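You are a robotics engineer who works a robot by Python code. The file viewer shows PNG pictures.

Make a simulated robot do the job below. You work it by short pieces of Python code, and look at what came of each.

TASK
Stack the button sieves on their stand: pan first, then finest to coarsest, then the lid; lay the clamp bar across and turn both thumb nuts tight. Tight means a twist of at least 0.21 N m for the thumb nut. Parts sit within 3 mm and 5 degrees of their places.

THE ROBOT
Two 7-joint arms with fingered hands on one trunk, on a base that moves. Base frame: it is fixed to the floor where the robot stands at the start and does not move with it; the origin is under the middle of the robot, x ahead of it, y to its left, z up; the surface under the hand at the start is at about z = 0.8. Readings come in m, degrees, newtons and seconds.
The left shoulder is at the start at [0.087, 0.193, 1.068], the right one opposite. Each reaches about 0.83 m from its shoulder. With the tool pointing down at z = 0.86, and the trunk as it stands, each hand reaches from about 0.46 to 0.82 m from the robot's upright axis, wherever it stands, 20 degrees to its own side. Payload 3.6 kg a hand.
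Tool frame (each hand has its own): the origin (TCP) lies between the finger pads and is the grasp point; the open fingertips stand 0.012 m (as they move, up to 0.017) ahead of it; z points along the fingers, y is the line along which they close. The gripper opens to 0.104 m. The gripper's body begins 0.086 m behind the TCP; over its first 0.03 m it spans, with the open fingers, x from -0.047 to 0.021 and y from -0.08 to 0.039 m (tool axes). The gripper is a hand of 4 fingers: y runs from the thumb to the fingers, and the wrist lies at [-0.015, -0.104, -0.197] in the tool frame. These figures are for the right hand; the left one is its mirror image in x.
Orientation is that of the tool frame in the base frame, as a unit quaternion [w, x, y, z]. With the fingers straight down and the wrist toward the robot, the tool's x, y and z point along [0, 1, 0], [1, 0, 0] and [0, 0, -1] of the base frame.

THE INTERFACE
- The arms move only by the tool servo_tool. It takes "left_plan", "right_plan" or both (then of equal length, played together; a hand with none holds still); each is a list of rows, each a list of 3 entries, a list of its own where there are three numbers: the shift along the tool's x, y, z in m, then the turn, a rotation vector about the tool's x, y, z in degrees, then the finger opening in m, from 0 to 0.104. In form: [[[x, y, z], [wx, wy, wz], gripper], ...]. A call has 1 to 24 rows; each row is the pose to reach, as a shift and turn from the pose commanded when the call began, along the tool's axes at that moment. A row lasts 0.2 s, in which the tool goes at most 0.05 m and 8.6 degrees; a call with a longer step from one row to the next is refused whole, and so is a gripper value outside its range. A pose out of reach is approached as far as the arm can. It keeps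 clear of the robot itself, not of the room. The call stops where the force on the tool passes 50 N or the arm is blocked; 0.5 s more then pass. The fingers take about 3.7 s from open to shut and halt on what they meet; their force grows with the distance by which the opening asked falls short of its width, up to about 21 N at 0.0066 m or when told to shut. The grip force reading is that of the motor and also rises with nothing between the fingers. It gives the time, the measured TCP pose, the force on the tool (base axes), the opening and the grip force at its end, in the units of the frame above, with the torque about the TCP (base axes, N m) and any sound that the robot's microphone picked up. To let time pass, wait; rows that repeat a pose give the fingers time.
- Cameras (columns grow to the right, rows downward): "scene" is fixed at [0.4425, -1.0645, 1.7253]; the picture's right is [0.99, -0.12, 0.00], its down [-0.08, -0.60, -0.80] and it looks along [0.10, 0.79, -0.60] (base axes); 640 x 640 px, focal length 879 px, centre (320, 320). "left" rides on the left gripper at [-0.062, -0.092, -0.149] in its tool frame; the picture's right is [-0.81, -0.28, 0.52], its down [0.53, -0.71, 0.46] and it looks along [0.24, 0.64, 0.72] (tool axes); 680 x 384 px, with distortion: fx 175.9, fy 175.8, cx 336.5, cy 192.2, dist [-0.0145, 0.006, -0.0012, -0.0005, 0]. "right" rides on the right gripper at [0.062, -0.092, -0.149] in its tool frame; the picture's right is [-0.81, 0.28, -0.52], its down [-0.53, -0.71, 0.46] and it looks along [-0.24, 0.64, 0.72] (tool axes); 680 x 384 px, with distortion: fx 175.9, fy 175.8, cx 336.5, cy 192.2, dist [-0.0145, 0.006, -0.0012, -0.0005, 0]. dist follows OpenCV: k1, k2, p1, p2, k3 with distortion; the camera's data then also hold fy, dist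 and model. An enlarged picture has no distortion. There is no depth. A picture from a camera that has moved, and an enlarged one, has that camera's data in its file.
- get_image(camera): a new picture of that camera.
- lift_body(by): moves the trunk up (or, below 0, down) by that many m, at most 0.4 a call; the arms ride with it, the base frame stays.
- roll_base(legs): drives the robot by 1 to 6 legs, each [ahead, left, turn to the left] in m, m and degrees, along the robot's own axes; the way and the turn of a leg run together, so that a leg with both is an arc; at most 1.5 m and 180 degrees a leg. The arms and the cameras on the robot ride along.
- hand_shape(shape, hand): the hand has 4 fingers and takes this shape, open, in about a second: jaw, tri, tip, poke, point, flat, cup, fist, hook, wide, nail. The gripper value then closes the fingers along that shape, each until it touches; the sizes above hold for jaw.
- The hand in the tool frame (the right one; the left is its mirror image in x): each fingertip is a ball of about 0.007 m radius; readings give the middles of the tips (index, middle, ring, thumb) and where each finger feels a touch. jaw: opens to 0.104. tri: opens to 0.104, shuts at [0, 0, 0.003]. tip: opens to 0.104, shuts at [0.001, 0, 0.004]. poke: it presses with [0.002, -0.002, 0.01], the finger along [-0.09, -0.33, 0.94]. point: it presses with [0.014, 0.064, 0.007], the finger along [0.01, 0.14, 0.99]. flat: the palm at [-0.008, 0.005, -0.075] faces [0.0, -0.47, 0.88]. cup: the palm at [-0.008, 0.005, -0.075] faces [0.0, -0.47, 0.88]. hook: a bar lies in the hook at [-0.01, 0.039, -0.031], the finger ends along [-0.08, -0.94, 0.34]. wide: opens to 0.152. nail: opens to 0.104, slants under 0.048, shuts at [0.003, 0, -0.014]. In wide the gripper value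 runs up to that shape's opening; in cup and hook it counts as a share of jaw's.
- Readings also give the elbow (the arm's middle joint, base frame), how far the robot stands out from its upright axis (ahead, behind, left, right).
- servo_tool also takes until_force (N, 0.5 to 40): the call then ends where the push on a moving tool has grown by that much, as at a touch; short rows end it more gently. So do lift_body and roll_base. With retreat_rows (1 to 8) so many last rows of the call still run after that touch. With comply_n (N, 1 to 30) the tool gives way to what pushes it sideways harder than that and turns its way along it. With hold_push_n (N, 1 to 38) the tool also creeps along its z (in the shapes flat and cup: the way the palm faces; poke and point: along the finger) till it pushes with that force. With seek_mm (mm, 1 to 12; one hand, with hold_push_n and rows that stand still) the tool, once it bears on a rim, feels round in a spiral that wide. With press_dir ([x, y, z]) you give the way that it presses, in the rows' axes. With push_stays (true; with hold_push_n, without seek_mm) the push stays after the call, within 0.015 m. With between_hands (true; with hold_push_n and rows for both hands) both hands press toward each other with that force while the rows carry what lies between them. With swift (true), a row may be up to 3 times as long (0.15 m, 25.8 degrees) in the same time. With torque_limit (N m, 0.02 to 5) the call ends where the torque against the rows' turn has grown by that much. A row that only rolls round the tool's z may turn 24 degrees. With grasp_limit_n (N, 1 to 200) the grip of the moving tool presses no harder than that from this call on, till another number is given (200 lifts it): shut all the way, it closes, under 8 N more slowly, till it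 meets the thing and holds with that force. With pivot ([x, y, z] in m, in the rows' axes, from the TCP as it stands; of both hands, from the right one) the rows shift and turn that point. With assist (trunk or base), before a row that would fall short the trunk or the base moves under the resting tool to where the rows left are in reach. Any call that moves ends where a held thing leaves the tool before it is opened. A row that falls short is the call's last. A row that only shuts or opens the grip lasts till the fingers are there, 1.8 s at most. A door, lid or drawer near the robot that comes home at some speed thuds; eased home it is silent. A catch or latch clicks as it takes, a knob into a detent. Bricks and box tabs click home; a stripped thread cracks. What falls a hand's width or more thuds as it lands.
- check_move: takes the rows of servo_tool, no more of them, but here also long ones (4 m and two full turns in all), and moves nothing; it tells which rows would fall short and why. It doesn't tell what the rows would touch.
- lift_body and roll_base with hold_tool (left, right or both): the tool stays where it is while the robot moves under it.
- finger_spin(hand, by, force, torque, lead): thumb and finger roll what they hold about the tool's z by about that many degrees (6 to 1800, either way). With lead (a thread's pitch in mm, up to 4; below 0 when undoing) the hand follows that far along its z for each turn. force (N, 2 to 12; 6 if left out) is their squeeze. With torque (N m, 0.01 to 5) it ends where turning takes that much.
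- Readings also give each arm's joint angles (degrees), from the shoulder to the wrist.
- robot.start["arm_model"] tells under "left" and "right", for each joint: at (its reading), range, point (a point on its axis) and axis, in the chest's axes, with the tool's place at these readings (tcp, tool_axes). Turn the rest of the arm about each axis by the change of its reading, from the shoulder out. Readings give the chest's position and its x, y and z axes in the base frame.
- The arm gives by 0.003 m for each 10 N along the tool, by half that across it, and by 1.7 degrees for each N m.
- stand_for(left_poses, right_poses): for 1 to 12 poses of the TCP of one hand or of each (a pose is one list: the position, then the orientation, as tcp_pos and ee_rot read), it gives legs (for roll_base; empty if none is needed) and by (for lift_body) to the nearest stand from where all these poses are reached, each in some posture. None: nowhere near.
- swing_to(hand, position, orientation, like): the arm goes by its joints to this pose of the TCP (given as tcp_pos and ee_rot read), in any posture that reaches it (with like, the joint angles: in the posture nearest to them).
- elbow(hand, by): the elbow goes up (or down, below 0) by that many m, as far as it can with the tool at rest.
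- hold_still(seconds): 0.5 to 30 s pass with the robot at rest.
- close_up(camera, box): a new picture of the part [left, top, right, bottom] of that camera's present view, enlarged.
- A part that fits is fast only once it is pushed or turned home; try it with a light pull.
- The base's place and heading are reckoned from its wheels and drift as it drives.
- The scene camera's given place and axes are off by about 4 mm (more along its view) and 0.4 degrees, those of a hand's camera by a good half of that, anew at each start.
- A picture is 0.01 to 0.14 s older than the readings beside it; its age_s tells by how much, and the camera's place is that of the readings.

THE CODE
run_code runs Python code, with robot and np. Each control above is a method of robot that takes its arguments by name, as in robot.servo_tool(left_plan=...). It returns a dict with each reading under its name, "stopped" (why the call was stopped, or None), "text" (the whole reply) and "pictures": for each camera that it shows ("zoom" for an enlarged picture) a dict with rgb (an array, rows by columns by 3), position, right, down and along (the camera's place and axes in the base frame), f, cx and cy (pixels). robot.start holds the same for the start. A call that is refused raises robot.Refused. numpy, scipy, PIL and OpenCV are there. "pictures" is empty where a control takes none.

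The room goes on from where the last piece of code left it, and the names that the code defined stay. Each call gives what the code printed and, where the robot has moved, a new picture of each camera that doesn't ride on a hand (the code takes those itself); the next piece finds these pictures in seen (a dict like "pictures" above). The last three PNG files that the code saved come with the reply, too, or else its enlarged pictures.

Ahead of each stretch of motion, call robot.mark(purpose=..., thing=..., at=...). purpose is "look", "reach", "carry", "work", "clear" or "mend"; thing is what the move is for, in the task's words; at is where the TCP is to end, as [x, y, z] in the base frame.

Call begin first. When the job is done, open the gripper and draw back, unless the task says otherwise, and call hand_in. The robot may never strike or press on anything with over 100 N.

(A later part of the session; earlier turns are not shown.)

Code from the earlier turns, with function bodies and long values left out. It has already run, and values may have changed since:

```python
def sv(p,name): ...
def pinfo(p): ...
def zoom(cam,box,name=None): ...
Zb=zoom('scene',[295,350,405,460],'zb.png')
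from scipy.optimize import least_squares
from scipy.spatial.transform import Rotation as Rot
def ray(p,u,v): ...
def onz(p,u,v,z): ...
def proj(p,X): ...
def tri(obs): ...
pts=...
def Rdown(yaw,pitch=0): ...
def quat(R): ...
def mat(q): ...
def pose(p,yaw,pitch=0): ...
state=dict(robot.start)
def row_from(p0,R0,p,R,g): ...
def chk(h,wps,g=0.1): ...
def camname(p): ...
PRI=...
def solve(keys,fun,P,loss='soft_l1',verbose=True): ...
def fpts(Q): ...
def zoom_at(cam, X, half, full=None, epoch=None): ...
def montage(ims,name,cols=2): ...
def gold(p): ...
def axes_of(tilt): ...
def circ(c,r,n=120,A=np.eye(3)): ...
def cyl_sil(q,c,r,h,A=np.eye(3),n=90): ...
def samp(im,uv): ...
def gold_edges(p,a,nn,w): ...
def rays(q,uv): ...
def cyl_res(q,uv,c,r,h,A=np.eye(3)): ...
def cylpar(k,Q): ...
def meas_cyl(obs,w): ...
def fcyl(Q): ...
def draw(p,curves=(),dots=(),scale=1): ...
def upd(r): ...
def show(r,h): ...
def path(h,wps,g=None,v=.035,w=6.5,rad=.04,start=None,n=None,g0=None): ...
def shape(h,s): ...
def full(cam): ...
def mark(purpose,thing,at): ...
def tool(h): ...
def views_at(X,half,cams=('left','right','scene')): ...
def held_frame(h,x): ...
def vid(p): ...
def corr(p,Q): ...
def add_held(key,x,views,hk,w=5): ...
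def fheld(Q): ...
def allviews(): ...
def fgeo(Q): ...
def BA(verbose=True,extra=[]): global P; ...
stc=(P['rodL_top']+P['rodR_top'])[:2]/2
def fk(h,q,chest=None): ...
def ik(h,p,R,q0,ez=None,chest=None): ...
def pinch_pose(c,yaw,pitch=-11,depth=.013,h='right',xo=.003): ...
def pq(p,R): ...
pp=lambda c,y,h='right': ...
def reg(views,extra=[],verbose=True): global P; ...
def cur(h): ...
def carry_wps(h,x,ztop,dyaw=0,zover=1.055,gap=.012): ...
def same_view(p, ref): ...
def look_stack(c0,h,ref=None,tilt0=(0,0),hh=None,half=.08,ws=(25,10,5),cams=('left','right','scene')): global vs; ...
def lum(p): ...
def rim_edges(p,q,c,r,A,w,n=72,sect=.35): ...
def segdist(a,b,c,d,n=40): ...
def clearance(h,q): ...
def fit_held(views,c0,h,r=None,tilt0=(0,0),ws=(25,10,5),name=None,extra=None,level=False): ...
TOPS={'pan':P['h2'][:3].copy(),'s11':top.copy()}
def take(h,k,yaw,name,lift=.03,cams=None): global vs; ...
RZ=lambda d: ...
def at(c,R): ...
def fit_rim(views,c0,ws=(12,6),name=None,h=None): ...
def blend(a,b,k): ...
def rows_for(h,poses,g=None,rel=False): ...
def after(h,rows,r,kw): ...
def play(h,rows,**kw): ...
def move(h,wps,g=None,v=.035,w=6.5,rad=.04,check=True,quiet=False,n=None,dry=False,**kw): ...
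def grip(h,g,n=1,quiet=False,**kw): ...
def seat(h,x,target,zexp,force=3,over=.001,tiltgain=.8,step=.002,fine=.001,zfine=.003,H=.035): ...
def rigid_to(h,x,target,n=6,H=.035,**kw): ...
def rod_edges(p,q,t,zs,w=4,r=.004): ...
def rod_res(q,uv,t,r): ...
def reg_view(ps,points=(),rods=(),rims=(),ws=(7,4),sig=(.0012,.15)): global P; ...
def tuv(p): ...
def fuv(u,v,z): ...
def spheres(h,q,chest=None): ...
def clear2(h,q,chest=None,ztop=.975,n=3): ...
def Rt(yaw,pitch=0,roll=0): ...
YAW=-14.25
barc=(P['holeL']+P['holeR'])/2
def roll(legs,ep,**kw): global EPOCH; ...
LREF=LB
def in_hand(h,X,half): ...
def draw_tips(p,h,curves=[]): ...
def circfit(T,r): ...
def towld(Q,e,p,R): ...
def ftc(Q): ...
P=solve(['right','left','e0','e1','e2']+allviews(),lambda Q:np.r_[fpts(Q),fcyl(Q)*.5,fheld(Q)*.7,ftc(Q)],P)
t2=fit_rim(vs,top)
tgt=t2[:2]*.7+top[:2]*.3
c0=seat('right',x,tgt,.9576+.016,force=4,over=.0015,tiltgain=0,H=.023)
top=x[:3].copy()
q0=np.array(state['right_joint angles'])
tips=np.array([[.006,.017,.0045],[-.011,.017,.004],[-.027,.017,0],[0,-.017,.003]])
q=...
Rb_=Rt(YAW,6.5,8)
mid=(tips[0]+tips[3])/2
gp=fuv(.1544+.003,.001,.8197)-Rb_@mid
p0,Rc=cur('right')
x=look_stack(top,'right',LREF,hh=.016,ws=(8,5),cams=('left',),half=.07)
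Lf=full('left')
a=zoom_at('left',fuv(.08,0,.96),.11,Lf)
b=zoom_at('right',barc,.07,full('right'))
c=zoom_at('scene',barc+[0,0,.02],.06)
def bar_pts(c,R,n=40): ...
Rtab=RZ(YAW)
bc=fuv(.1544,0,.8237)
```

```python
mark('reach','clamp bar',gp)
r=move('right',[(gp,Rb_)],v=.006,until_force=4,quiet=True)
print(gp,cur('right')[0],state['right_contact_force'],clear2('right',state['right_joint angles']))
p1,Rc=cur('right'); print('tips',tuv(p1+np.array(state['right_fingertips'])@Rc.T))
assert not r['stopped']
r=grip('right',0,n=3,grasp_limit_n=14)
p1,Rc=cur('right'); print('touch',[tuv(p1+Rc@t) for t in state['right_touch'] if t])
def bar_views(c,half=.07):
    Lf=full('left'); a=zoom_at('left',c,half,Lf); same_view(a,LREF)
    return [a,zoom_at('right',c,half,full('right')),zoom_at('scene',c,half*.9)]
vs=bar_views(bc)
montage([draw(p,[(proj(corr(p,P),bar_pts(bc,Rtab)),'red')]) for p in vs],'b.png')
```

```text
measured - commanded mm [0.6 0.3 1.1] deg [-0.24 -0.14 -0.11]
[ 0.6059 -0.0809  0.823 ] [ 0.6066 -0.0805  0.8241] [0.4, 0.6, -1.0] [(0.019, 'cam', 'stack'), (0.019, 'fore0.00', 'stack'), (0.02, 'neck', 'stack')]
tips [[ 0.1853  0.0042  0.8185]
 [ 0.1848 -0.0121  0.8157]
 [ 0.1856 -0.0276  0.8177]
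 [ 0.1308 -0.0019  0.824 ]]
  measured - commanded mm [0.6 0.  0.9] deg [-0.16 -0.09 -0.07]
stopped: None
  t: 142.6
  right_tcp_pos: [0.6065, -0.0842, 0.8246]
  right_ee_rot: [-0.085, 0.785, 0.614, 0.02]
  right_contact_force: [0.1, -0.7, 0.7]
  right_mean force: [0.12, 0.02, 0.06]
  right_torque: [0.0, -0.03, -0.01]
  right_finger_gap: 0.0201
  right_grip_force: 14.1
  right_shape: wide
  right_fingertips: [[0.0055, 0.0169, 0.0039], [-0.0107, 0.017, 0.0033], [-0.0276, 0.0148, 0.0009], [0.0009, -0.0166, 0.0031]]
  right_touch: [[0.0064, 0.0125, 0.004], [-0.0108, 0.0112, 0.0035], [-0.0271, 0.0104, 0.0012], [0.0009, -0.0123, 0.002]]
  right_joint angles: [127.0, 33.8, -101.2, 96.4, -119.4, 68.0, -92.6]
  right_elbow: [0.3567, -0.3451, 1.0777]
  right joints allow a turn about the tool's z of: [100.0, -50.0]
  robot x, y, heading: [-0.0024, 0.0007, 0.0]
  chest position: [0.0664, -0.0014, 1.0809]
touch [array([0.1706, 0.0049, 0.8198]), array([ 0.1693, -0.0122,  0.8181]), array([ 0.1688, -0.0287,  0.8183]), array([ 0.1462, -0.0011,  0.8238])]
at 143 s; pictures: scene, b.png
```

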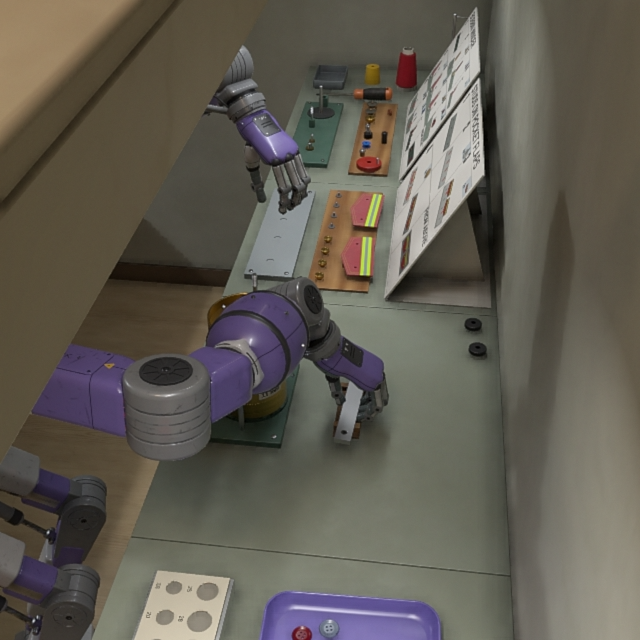

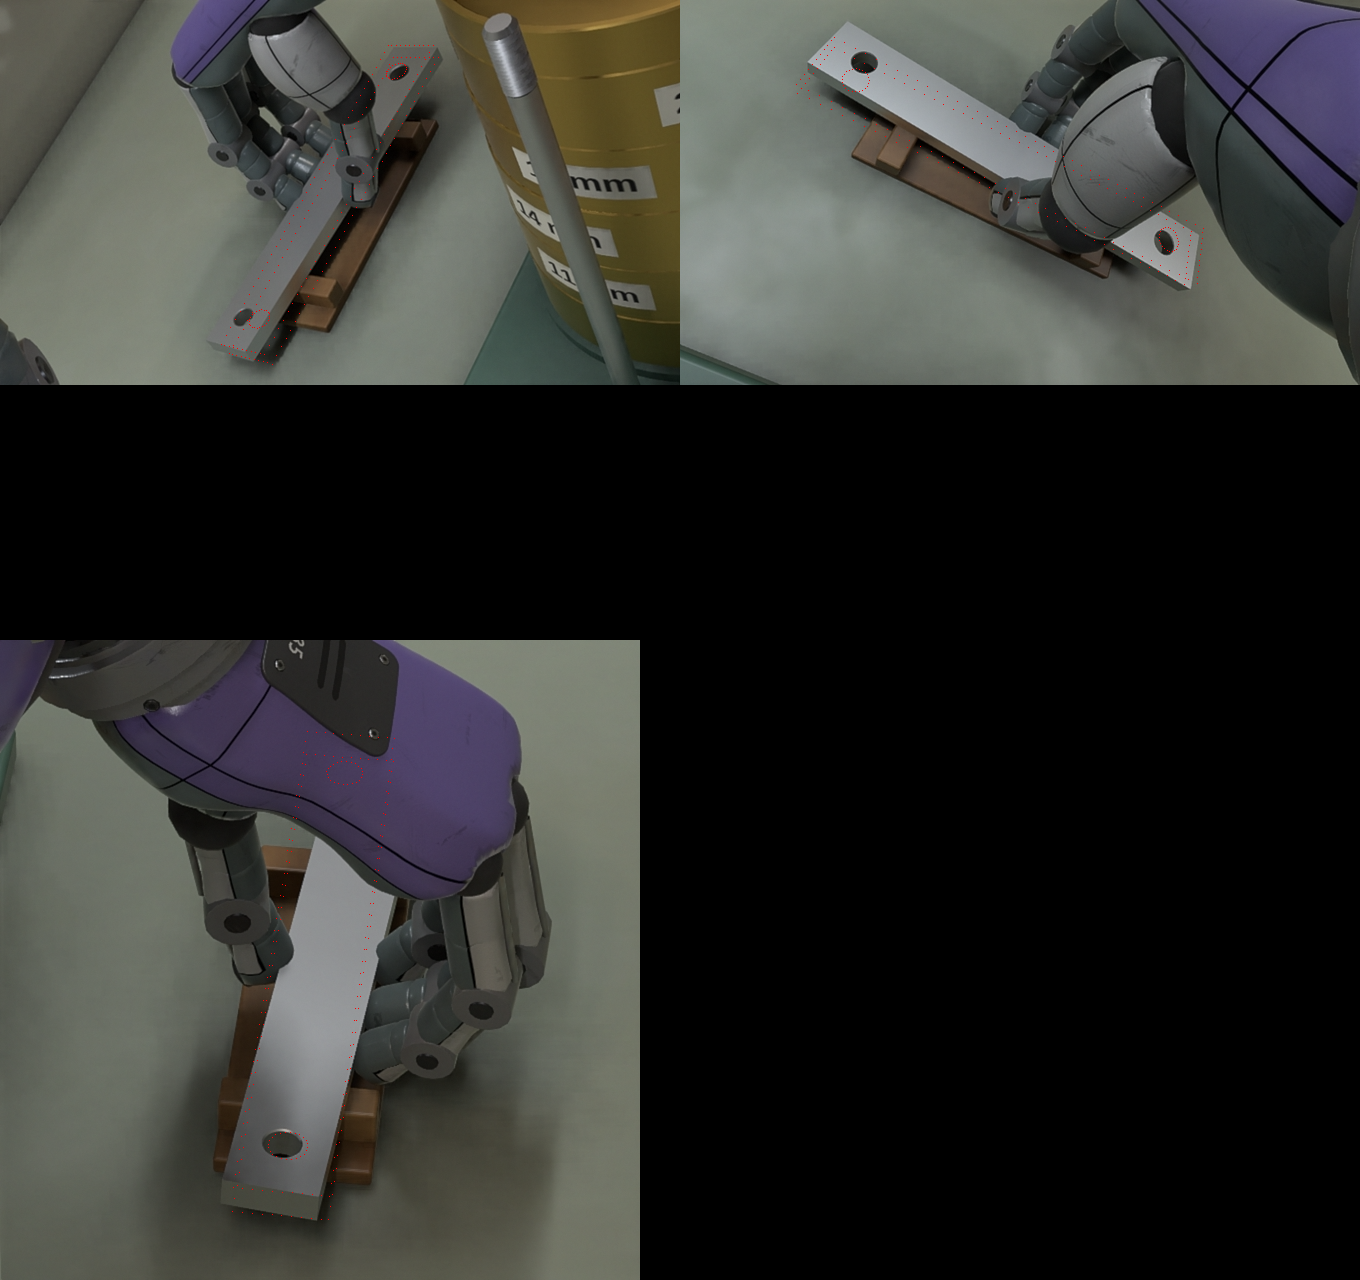

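```python
BL,BW,BT,BH,BR=.08775,.01175,.008,.0716,.0049
def bar_R(y): return RZ(YAW)@Rot.from_rotvec(y[3:]).as_matrix()
def bar_samples(camloc):
    S=[]
    for a in(-1,1):
        for t in np.linspace(-.95,.95,26):
            S.append(([a*BW,t*BL,0],[0,1,0]))
            if camloc[0]*a>BW+.025: S.append(([a*BW,t*BL,-BT],[0,1,0]))
        for t in np.linspace(-.75,.75,6):
            S.append(([t*BW,a*BL,0],[1,0,0]))
            if camloc[1]*a>BL+.025: S.append(([t*BW,a*BL,-BT],[1,0,0]))
        for t in np.linspace(0,2*np.pi,16,endpoint=False): S.append(([BR*np.cos(t),a*BH+BR*np.sin(t),0],[-np.sin(t),np.cos(t),0]))
    return np.array([s[0] for s in S]),np.array([s[1] for s in S],float)
def edge_search(p,a,nn,w,thr=1.2):
    gold(p); H,W=p['rgb'].shape[:2]; s=np.arange(-w,w+.01,.25)
    U=a[:,None]+s[None,:,None]*nn[:,None]
    col=np.stack([samp(p['_a'][...,c],U) for c in range(3)],-1)
    gr=np.linalg.norm(np.gradient(col,axis=1),axis=2); g2=gr*np.exp(-.5*(s/w)**2)
    i=g2.argmax(1); k=np.arange(len(a))
    ok=(gr[k,i]>thr)&(i>0)&(i<len(s)-1)&(U.min((1,2))>2)&(U[...,0].max(1)<W-2)&(U[...,1].max(1)<H-2)
    return U[k,i],ok
def fit_bar(views,y,ws=(10,6,3,3),name=None,extra=None,sig=None):
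    y=np.array(y,float); qs=[corr(p,P) for p in views]
    for w in ws:
        M=[]; R=bar_R(y)
        for j,(p,q) in enumerate(zip(views,qs)):
            X,T=bar_samples(R.T@(q['position']-y[:3])); Xw=X@R.T+y[:3]; a=proj(q,Xw); t=proj(q,Xw+T@R.T*1e-4)-a; t/=np.linalg.norm(t,axis=1)[:,None]; nn=np.c_[t[:,1],-t[:,0]]
            uv,ok=edge_search(p,a,nn,w); M.append((q,X[ok],uv[ok],nn[ok],.7 if sig is None else sig[j]))
        f=lambda y:np.concatenate([((proj(q,X@bar_R(y).T+y[:3])-uv)*nn).sum(1)/s for q,X,uv,nn,s in M if len(X)])
        y=least_squares(f,y,loss='soft_l1' if w>6 else 'cauchy',x_scale=[1e-3]*3+[1e-2]*3).x
    R=bar_R(y)
    print('bar',tuv(y[:3]),'deg (about u,v,z)',np.degrees(y[3:]).round(2),[(len(X),round(float(np.median(abs(((proj(q,X@R.T+y[:3])-uv)*nn).sum(1)))),2)) for q,X,uv,nn,s in M if len(X)])
    print('  hole bottoms',tuv(y[:3]+R@[0,BH,-BT]),tuv(y[:3]+R@[0,-BH,-BT]))
    if name: montage([draw(p,[(proj(q,bar_pts(y[:3],R,80)),'cyan')]+([(proj(q,extra),'magenta')] if extra is not None else []),[(m[2],'red')]) for p,q,m in zip(views,qs,M)],name)
    return y
def bar_from_holes(obs,y0):
    f=lambda y:np.concatenate([proj(corr(p,P),y[:3]+bar_R(y)@[0,s*BH,0])[0]-uv for p,s,uv in obs]+[(y-y0)[4:5]*50])
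    return least_squares(f,y0,x_scale=[1e-3]*3+[1e-2]*3).x
y=bar_from_holes([(vs[0],1,(243.5,317)),(vs[0],-1,(398.5,72.5)),(vs[1],1,(184,62)),(vs[1],-1,(484,242)),(vs[2],-1,(282,504))],np.r_[bc,0,.12,0])
y=fit_bar(vs,y)
p0,R0=cur('right')
mark('carry','clamp bar',np.r_[stc,.982])
r=move('right',[(gp+[.002,0,.035],Rb_)],v=.014)
p1,R1=cur('right')
def carry_y(y,a,b):
    D=b[1]@a[1].T; return np.r_[b[0]+D@(y[:3]-a[0]),Rot.from_matrix(RZ(YAW).T@D@bar_R(y)).as_rotvec()]
y=carry_y(y,(p0,R0),(p1,R1))
vs=bar_views(y[:3]); y=fit_bar(vs,y,ws=(14,8,5,3,3),name='a.png')
```

```text
bar [0.1574 0.0012 0.8242] deg (about u,v,z) [ 0.73  3.06 -3.74] [(109, 0.55), (112, 0.54), (82, 0.72)]
  hole bottoms [0.1617 0.0728 0.817 ] [ 0.1523 -0.0701  0.8154]
  measured - commanded mm [ 0.2 -2.2 -0.1] deg [-0.24 -0.14 -0.11]
stopped: None
  t: 143.8
  right_tcp_pos: [0.6079, -0.0865, 0.8582]
  right_ee_rot: [-0.085, 0.785, 0.614, 0.02]
  right_contact_force: [0.2, 0.5, -1.0]
  right_torque: [0.01, 0.02, -0.01]
  right_finger_gap: 0.0201
  right_grip_force: 13.8
  right_shape: wide
  right_fingertips: [[0.0055, 0.0169, 0.0039], [-0.0107, 0.017, 0.0033], [-0.0278, 0.0153, 0.0007], [0.0009, -0.0166, 0.0031]]
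  right_touch: [[0.0061, 0.0129, 0.0041], [-0.0108, 0.011, 0.0031], [-0.0274, 0.0095, 0.0011], [0.0004, -0.0121, 0.0018]]
  right_joint angles: [130.1, 34.4, -99.1, 96.7, -115.7, 70.8, -94.9]
  right_elbow: [0.3587, -0.3467, 1.091]
  right joints allow a turn about the tool's z of: [100.0, -50.0]
  robot x, y, heading: [-0.0024, 0.0007, 0.0]
  chest position: [0.0664, -0.0014, 1.0809]
bar [ 0.1587 -0.0002  0.8586] deg (about u,v,z) [ 0.19  3.15 -3.61] [(116, 0.51), (111, 0.73), (79, 0.54)]
  hole bottoms [0.1628 0.0713 0.8507] [ 0.1538 -0.0717  0.8505]
at 144 s; pictures: scene, a.png
```

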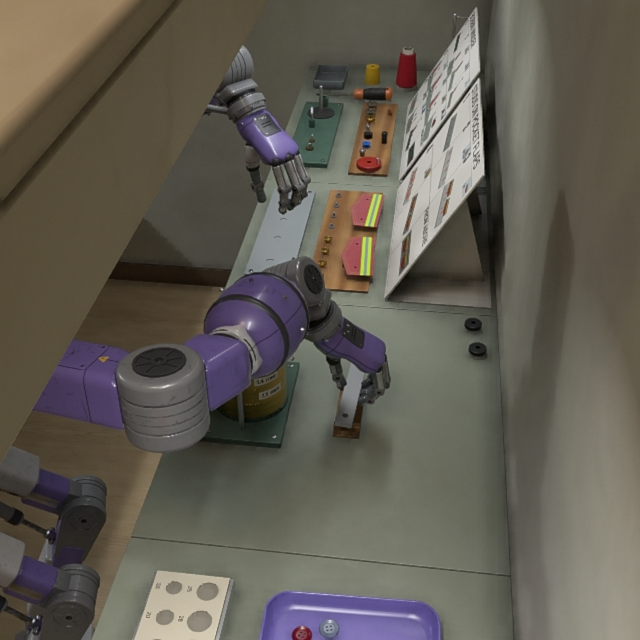

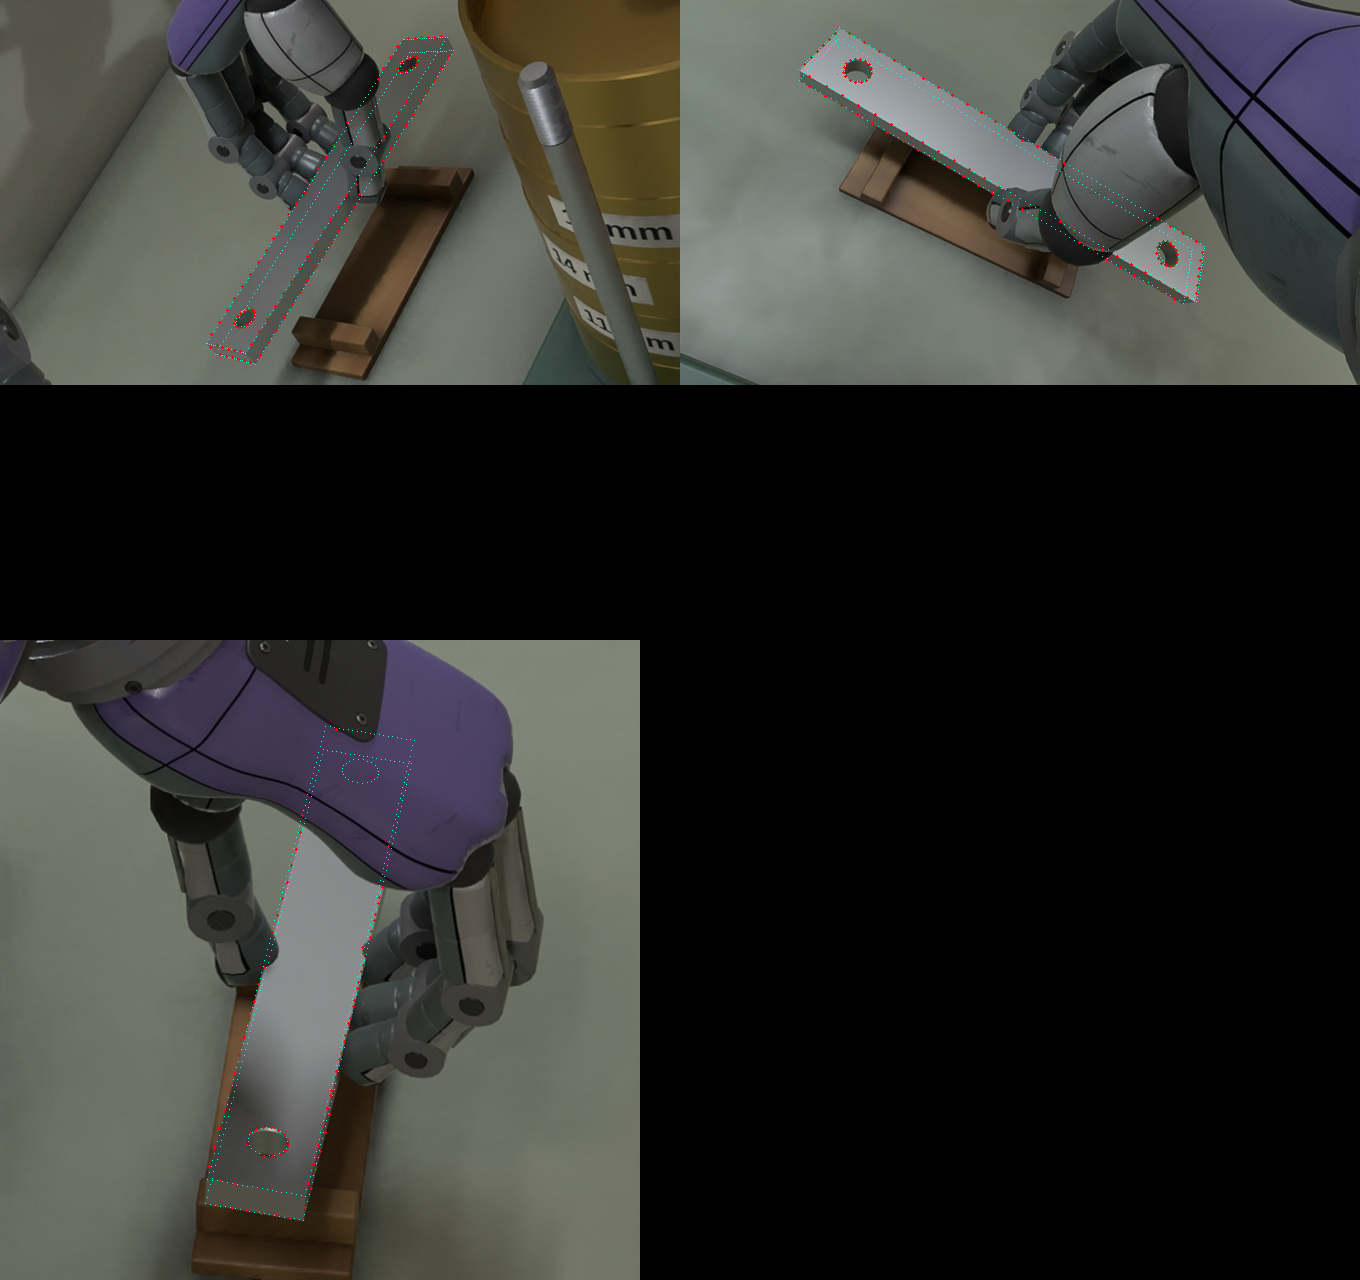

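```python
def tool_for_bar(y,c,Rb=None):
    p,R=cur('right'); Rb=Rtab if Rb is None else Rb; D=Rb@bar_R(y).T
    return np.array(c)+D@(p-y[:3]),D@R
w1=tool_for_bar(y,fuv(.162,0,.93),bar_R(y)); w2=tool_for_bar(y,fuv(.13,0,1.035)); w3=tool_for_bar(y,fuv(0,0,1.035)); w4=tool_for_bar(y,fuv(0,0,1.0095))
mark('carry','clamp bar',w4[0]-[0,0,.0275])
p0,R0=cur('right')
r=move('right',[w1,w2,w3,w4],v=.028,rad=.03)
y=carry_y(y,(p0,R0),cur('right'))
def rod_views():
    Lf=full('left'); Rf=full('right')
    L=[same_view(zoom_at('left',P[k]+[0,0,.005],.02,Lf),LREF) for k in('rodL_top','rodR_top')]
    return L+[zoom_at('right',P['rodL_top'],.03,Rf),zoom_at('right',P['rodR_top'],.03,Rf),zoom_at('scene',np.r_[stc,1.0],.05)]
RODX=np.vstack([circ(P[k],.0028,24) for k in('rodL_top','rodR_top')]+[circ(P[k]-[0,0,.02],.0039,24) for k in('rodL_top','rodR_top')]+[circ(top,P['Ro'][0],300)])
vs=rod_views()
y=fit_bar([vs[0],vs[1],vs[4]],y,ws=(14,8,5,3,3),name='a.png',extra=RODX)
montage([draw(p,[(proj(corr(p,P),bar_pts(y[:3],bar_R(y),80)),'cyan'),(proj(corr(p,P),RODX),'magenta')]) for p in vs[2:4]],'b.png')
```

```text
measured - commanded mm [-0.4  0.2  0.1] deg [-0.13 -0.01  0.13]
stopped: None
  t: 147.2
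  right_tcp_pos: [0.454, -0.0469, 1.0093]
  right_ee_rot: [-0.062, 0.764, 0.641, 0.032]
  right_contact_force: [-1.1, 0.1, -1.0]
  right_torque: [0.02, 0.0, 0.01]
  right_finger_gap: 0.0191
  right_grip_force: 14.0
  right_shape: wide
  right_fingertips: [[0.0055, 0.0169, 0.0039], [-0.0112, 0.0167, 0.0034], [-0.0272, 0.0151, 0.0004], [0.0001, -0.0182, 0.0025]]
  right_touch: [[0.006, 0.0117, 0.0029], [-0.0092, 0.011, 0.0039], [-0.0275, 0.0094, 0.0014], [-0.0003, -0.0127, 0.0032]]
  right_joint angles: [150.5, 36.8, -88.7, 124.9, -97.6, 90.4, -79.5]
  right_elbow: [0.3234, -0.3573, 1.1876]
  right joints allow a turn about the tool's z of: [280.0, -70.0]
  robot x, y, heading: [-0.0024, 0.0007, 0.0]
  chest position: [0.0677, -0.0006, 1.0791]
bar [ 0.0008 -0.      1.0083] deg (about u,v,z) [-1.11 -1.52  1.72] [(58, 0.51), (32, 1.78), (94, 0.41)]
  hole bottoms [-0.0011  0.0714  0.9989] [ 0.0032 -0.0717  1.0017]
at 147 s; pictures: scene, a.png, b.png
```

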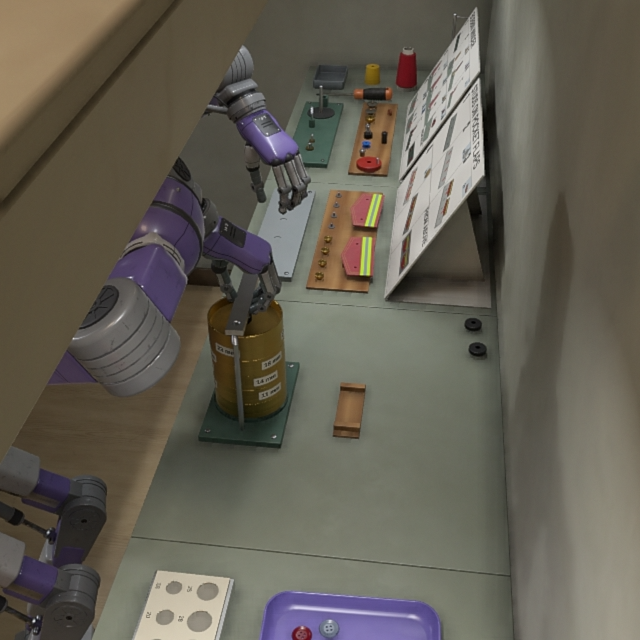

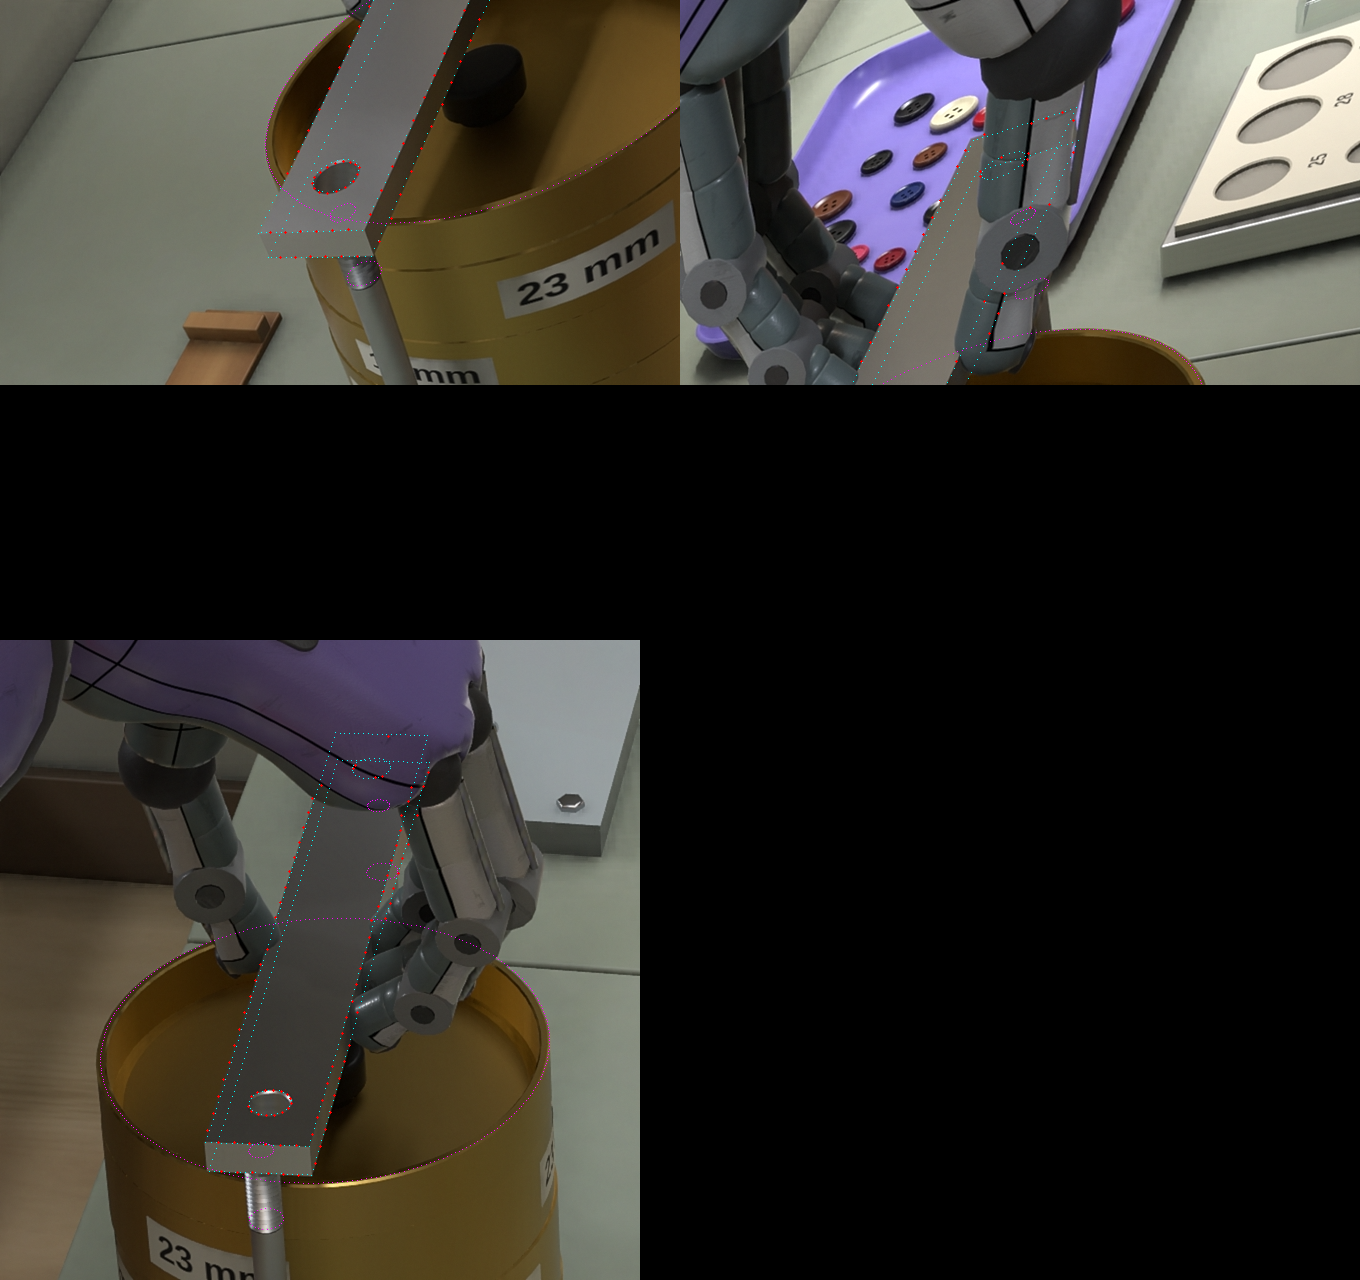

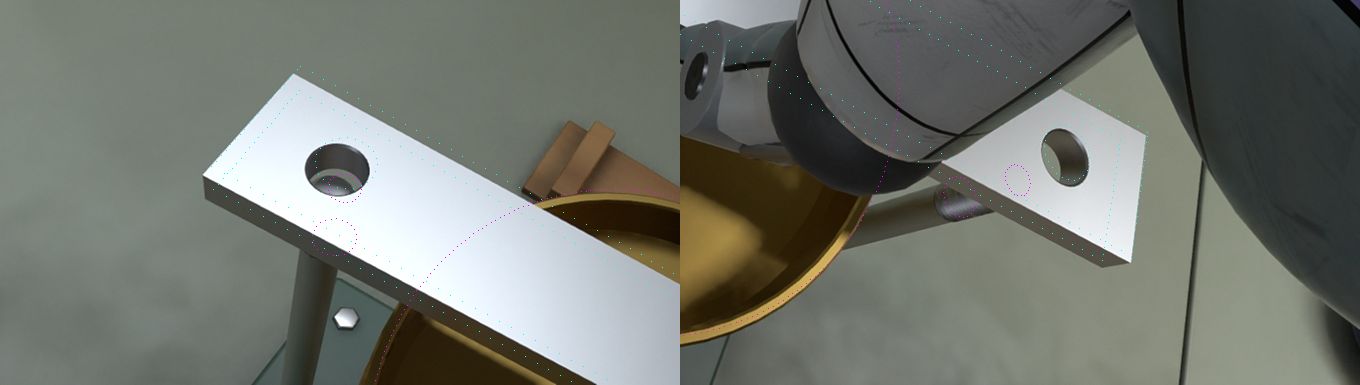

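```python
P['rodR_top']=P['rodR_top']+[-.00015,-.0002,0]
def reg_rods(vs,zs=np.linspace(.90,.972,20),pp=()):
    reg_view(vs[2:4],pp,[(vs[2],'rodL_top',zs),(vs[3],'rodR_top',zs)],[(vs[2],top),(vs[3],top)],ws=(9,5,3),sig=(.0015,.15))
reg_rods(vs,pp=[(vs[2],'screw_farL',(346.5,318))])
for p,k in [(vs[0],'rodL_top'),(vs[2],'rodL_top'),(vs[3],'rodR_top'),(vs[4],'rodR_top')]:
    q=corr(p,P); uv=rod_edges(p,q,P[k],np.linspace(.95,.972,12),4,.00385); o,d=rays(q,uv); n=np.c_[-d[:,1],d[:,0]]; n/=np.linalg.norm(n,axis=1)[:,None]; s=n@(P[k][:2]-o[:2]); print(p['cam'],k,np.median(s[s>0])*1000,np.median(s[s<0])*1000)
y=fit_bar([vs[0],vs[2],vs[3],vs[4]],y,ws=(8,5,3,3),name='a.png',extra=RODX,sig=[.7,1.2,1.2,.7])
```

```text
v_r_0.3781_0.0105_1.1695 [-0.0016 -0.0004 -0.0002  0.0003  0.0088 -0.0007] +- [0.8 0.8 0.8 2.1 2.2 2.3]
rms 0.7738294179778861 45
left rodL_top 3.3057716306233753 -4.2537517417513175
right rodL_top 4.404417045036424 -3.6910383649430103
right rodR_top 3.800459235441557 -3.8988267167233306
scene rodR_top 3.7344909153748764 -3.8499999999999606
bar [0.0007 0.     1.0082] deg (about u,v,z) [-1.07 -0.59  1.67] [(58, 0.51), (18, 1.95), (35, 1.23), (94, 0.52)]
  hole bottoms [-0.0013  0.0714  0.9989] [ 0.0029 -0.0717  1.0016]
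at 147 s; pictures: a.png
```

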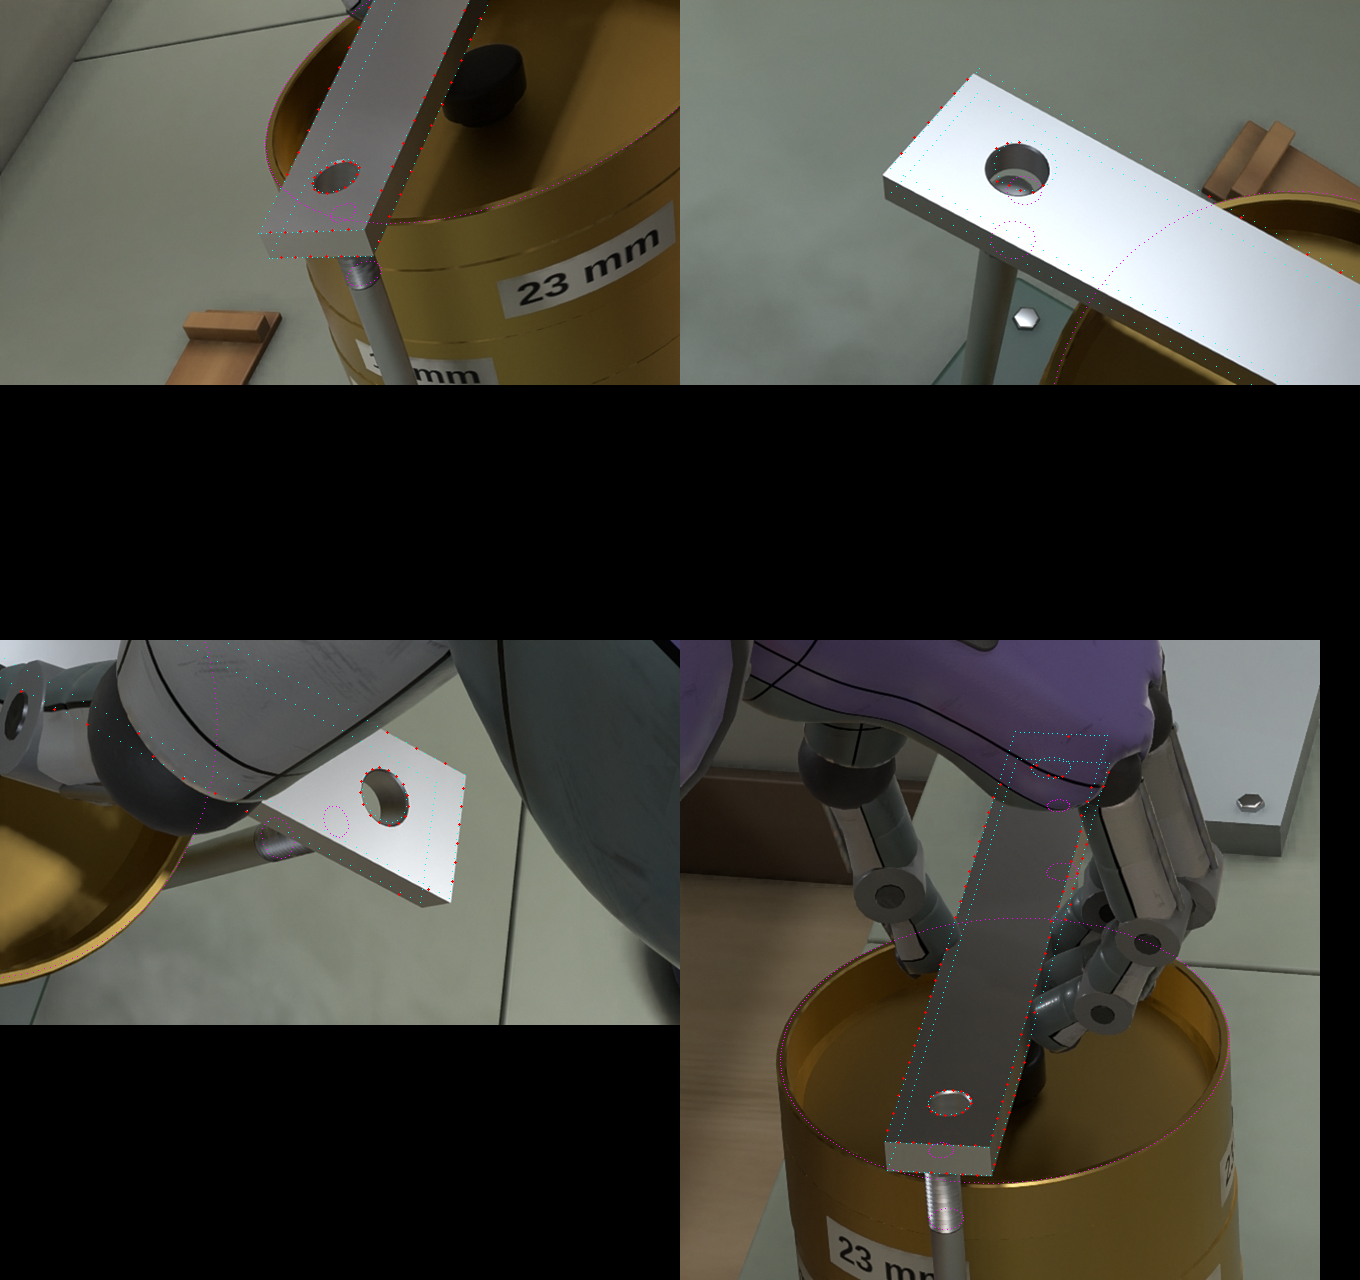

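```python
def joint_bar(vs,y,points=(),ws=(9,5,3),name='a.png'):
    global P
    use=[(vs[0],.7),(vs[2],1.),(vs[3],1.),(vs[4],.7)]; P['y']=np.array(y); vl,vr=vid(vs[0]),vid(vs[2])
    PRI[vr]=np.r_[[.0015]*3,[np.radians(.15)]*3]; P[vr]=np.zeros(6)
    for w in ws:
        y=P['y']; R=bar_R(y); M=[]
        for p,s in use:
            q=corr(p,P); X,T=bar_samples(R.T@(q['position']-y[:3])); Xw=X@R.T+y[:3]; a=proj(q,Xw); t=proj(q,Xw+T@R.T*1e-4)-a; t/=np.linalg.norm(t,axis=1)[:,None]; nn=np.c_[t[:,1],-t[:,0]]
            uv,ok=edge_search(p,a,nn,w*(1.4 if p['cam']=='right' else 1))
            if p is vs[3]: ok&=X[:,1]<-.06
            if p is vs[4]: ok&=X[:,1]<.04
            M.append((p,X[ok],uv[ok],nn[ok],s))
        RO=[(p,P[k],rod_edges(p,corr(p,P),P[k],zs,w,.00385)) for p,k,zs in[(vs[0],'rodL_top',np.linspace(.94,.972,12)),(vs[2],'rodL_top',np.linspace(.9,.965,14)),(vs[3],'rodR_top',np.linspace(.93,.972,12))]]
        GE=[(p,gold_edges(p,*cyl_sil(corr(p,P),top,P['Ro'][0],1e-4,n=90),w)) for p in (vs[0],vs[1],vs[2],vs[3])]
        def f(Q):
            y=Q['y']; R=bar_R(y)
            r=[((proj(corr(p,Q),X@R.T+y[:3])-uv)*nn).sum(1)/s for p,X,uv,nn,s in M if len(X)]
            r+=[(proj(corr(p,Q),Q[k])[0]-uv)/.7 for p,k,uv in points]
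            r+=[(proj(corr(p,Q),Q[k])[0]-[u,v])/1.5 for k,o in pts.items() for p,u,v in o if vid(p)==vl]
            r+=[rod_res(corr(p,Q),uv,t,.00385)/.0002 for p,t,uv in RO if len(uv)]
            r+=[cyl_res(corr(p,Q),uv,top,P['Ro'][0],.016)/.0008 for p,uv in GE if len(uv)]
            return np.concatenate(r)
        P=solve(['y',vl,vr],f,P,loss='soft_l1' if w>5 else 'cauchy',verbose=False)
    y=P['y']; R=bar_R(y); print(P[vl],P[vr])
    print('bar',tuv(y[:3]),'deg (about u,v,z)',np.degrees(y[3:]).round(2),[(len(X),round(float(np.median(abs(((proj(corr(p,P),X@R.T+y[:3])-uv)*nn).sum(1)))),2)) for p,X,uv,nn,s in M if len(X)])
    print('  hole bottom - rod top, mm',(tuv(y[:3]+R@[0,BH,-BT])-tuv(P['rodL_top']))*1000,(tuv(y[:3]+R@[0,-BH,-BT])-tuv(P['rodR_top']))*1000)
    montage([draw(p,[(proj(corr(p,P),bar_pts(y[:3],R,80)),'cyan'),(proj(corr(p,P),RODX),'magenta')],[(uv,'red')]) for p,X,uv,nn,s in M],name)
    return y
y=joint_bar(vs,y,[(vs[2],'screw_farL',(346.5,318)),(vs[2],'rodL_top',(336.5,189))],ws=(9,6,4,3))
```

```text
[ 0.0001 -0.0017 -0.0003  0.0003 -0.0005 -0.0003] [ 0.0042 -0.0016  0.0009 -0.0067 -0.0146  0.0013]
bar [ 0.0006 -0.0005  1.0083] deg (about u,v,z) [-1.31 -0.98  1.87] [(58, 0.47), (52, 0.68), (33, 0.43), (77, 0.51)]
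  hole bottom - rod top, mm [-1.5754 -0.6164  2.8531] [ 3.1449 -0.4174  6.195 ]
at 147 s; pictures: a.png
```

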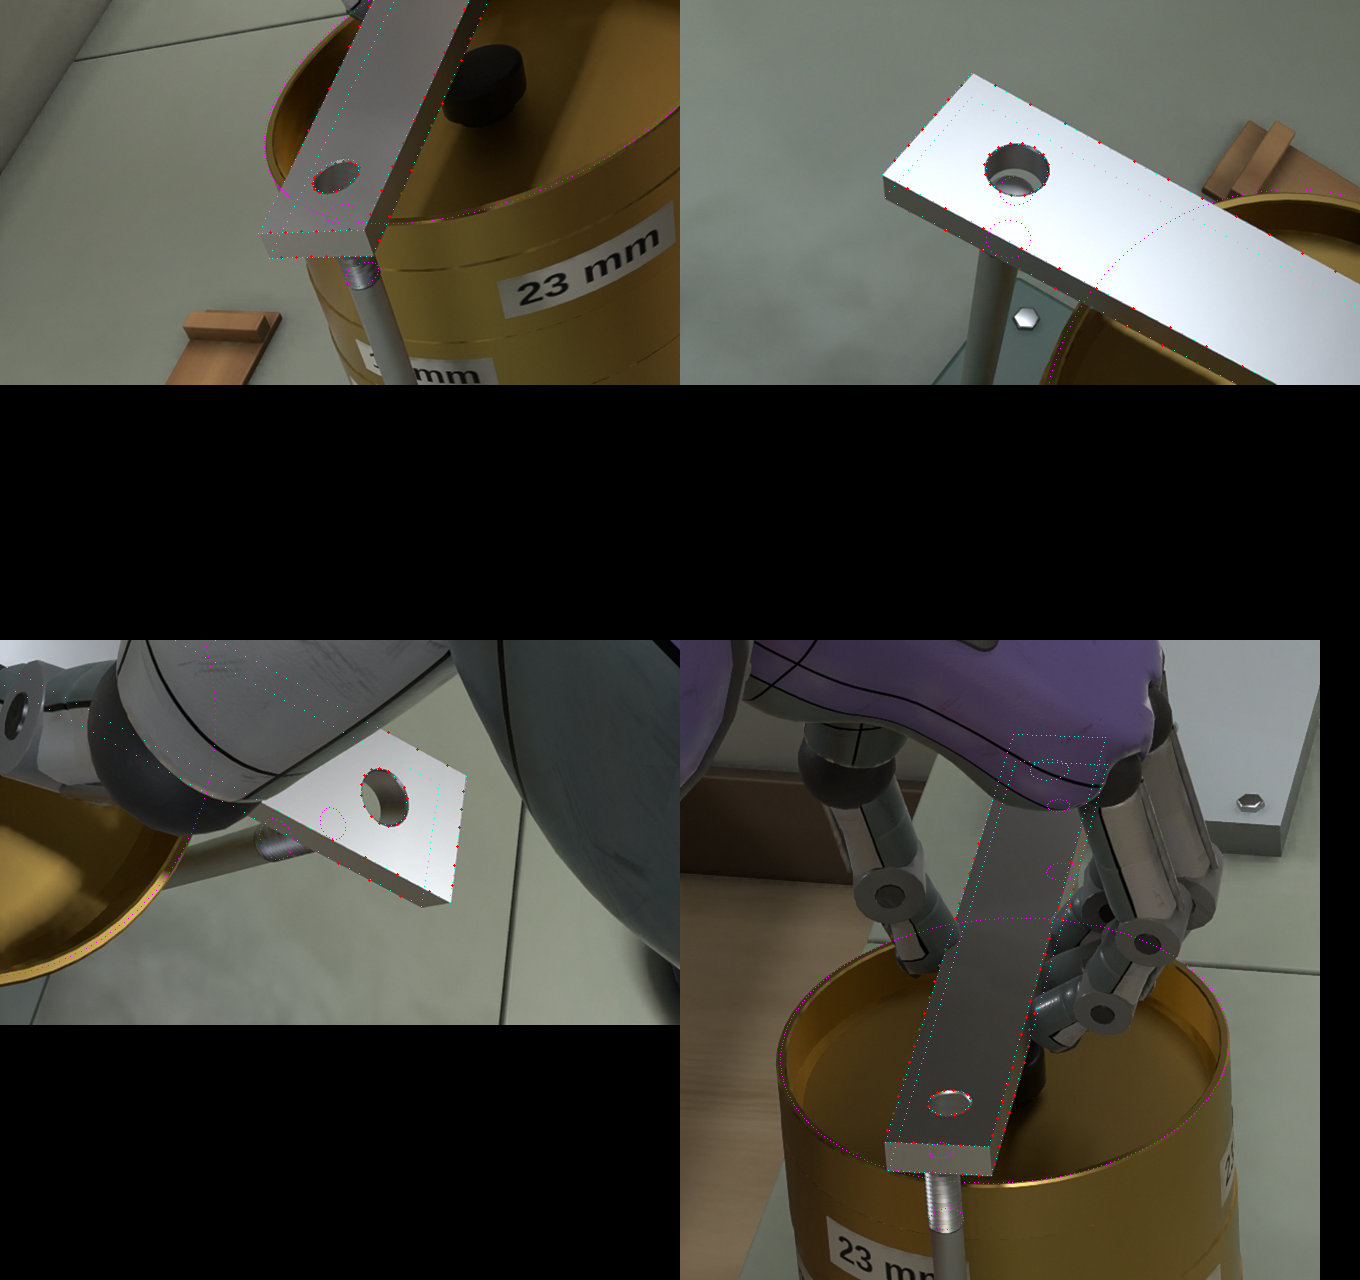

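```python
y[3:]=np.radians([-1.2,-.9,1.78]); y[:3]=fuv(.0007,-.0002,1.0083)
rc=(P['rodL_top']+P['rodR_top'])/2
p0,R0=cur('right')
poses=[tool_for_bar(y,np.r_[rc[:2],z]) for z in (1.0075,1.0065,1.0055,1.0045,1.0035,1.0025,1.0015,1.0005,.9995)]
r=play('right',rows_for('right',poses,rel=True),until_force=3.5); show(r,'right')
y=carry_y(y,(p0,R0),cur('right'))
vs=rod_views()
y=fit_bar([vs[0],vs[4]],y,ws=(10,5,3,3))
montage([draw(p,[(proj(corr(p,P),bar_pts(y[:3],bar_R(y),80)),'cyan')] if p['cam']!='right' else []) for p in (vs[0],vs[2],vs[3],vs[4])],'a.png')
```

```text
stopped: stopped in row 9 (right hand): the force on the tool changed by as much as was asked; the commanded pose now lies on the row's line, as far along as the tool got
  t: 149.6
  right_tcp_pos: [0.4536, -0.0458, 1.0026]
  right_ee_rot: [-0.074, 0.773, 0.629, 0.038]
  right_contact_force: [0.7, 2.7, -1.2]
  right_torque: [0.03, -0.03, 0.0]
  right_finger_gap: 0.0189
  right_grip_force: 13.9
  right_shape: wide
  right_fingertips: [[0.0049, 0.0172, 0.0046], [-0.0095, 0.0177, 0.004], [-0.0272, 0.0151, 0.0004], [0.0001, -0.0182, 0.0025]]
  right_touch: [[0.0059, 0.012, 0.0041], [-0.0102, 0.0107, 0.0033], [-0.0274, 0.0101, 0.0008], [-0.0003, -0.0119, 0.0027]]
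  right_joint angles: [149.6, 37.4, -88.8, 125.7, -98.3, 90.2, -77.0]
  right_elbow: [0.3243, -0.3618, 1.1803]
  right joints allow a turn about the tool's z of: [280.0, -70.0]
  robot x, y, heading: [-0.0024, 0.0007, 0.0]
  chest position: [0.0678, -0.0003, 1.0791]
  stopped in row 9 (right hand): the force on the tool changed by as much as was asked; the commanded pose now lies on the row's line, as far along as the tool got
bar [0.0008 0.0059 1.0032] deg (about u,v,z) [ 1.03  1.19 -0.21] [(39, 0.83), (66, 0.77)]
  hole bottoms [0.0009 0.0776 0.9964] [ 0.0004 -0.0655  0.9939]
at 150 s; pictures: scene, a.png
```

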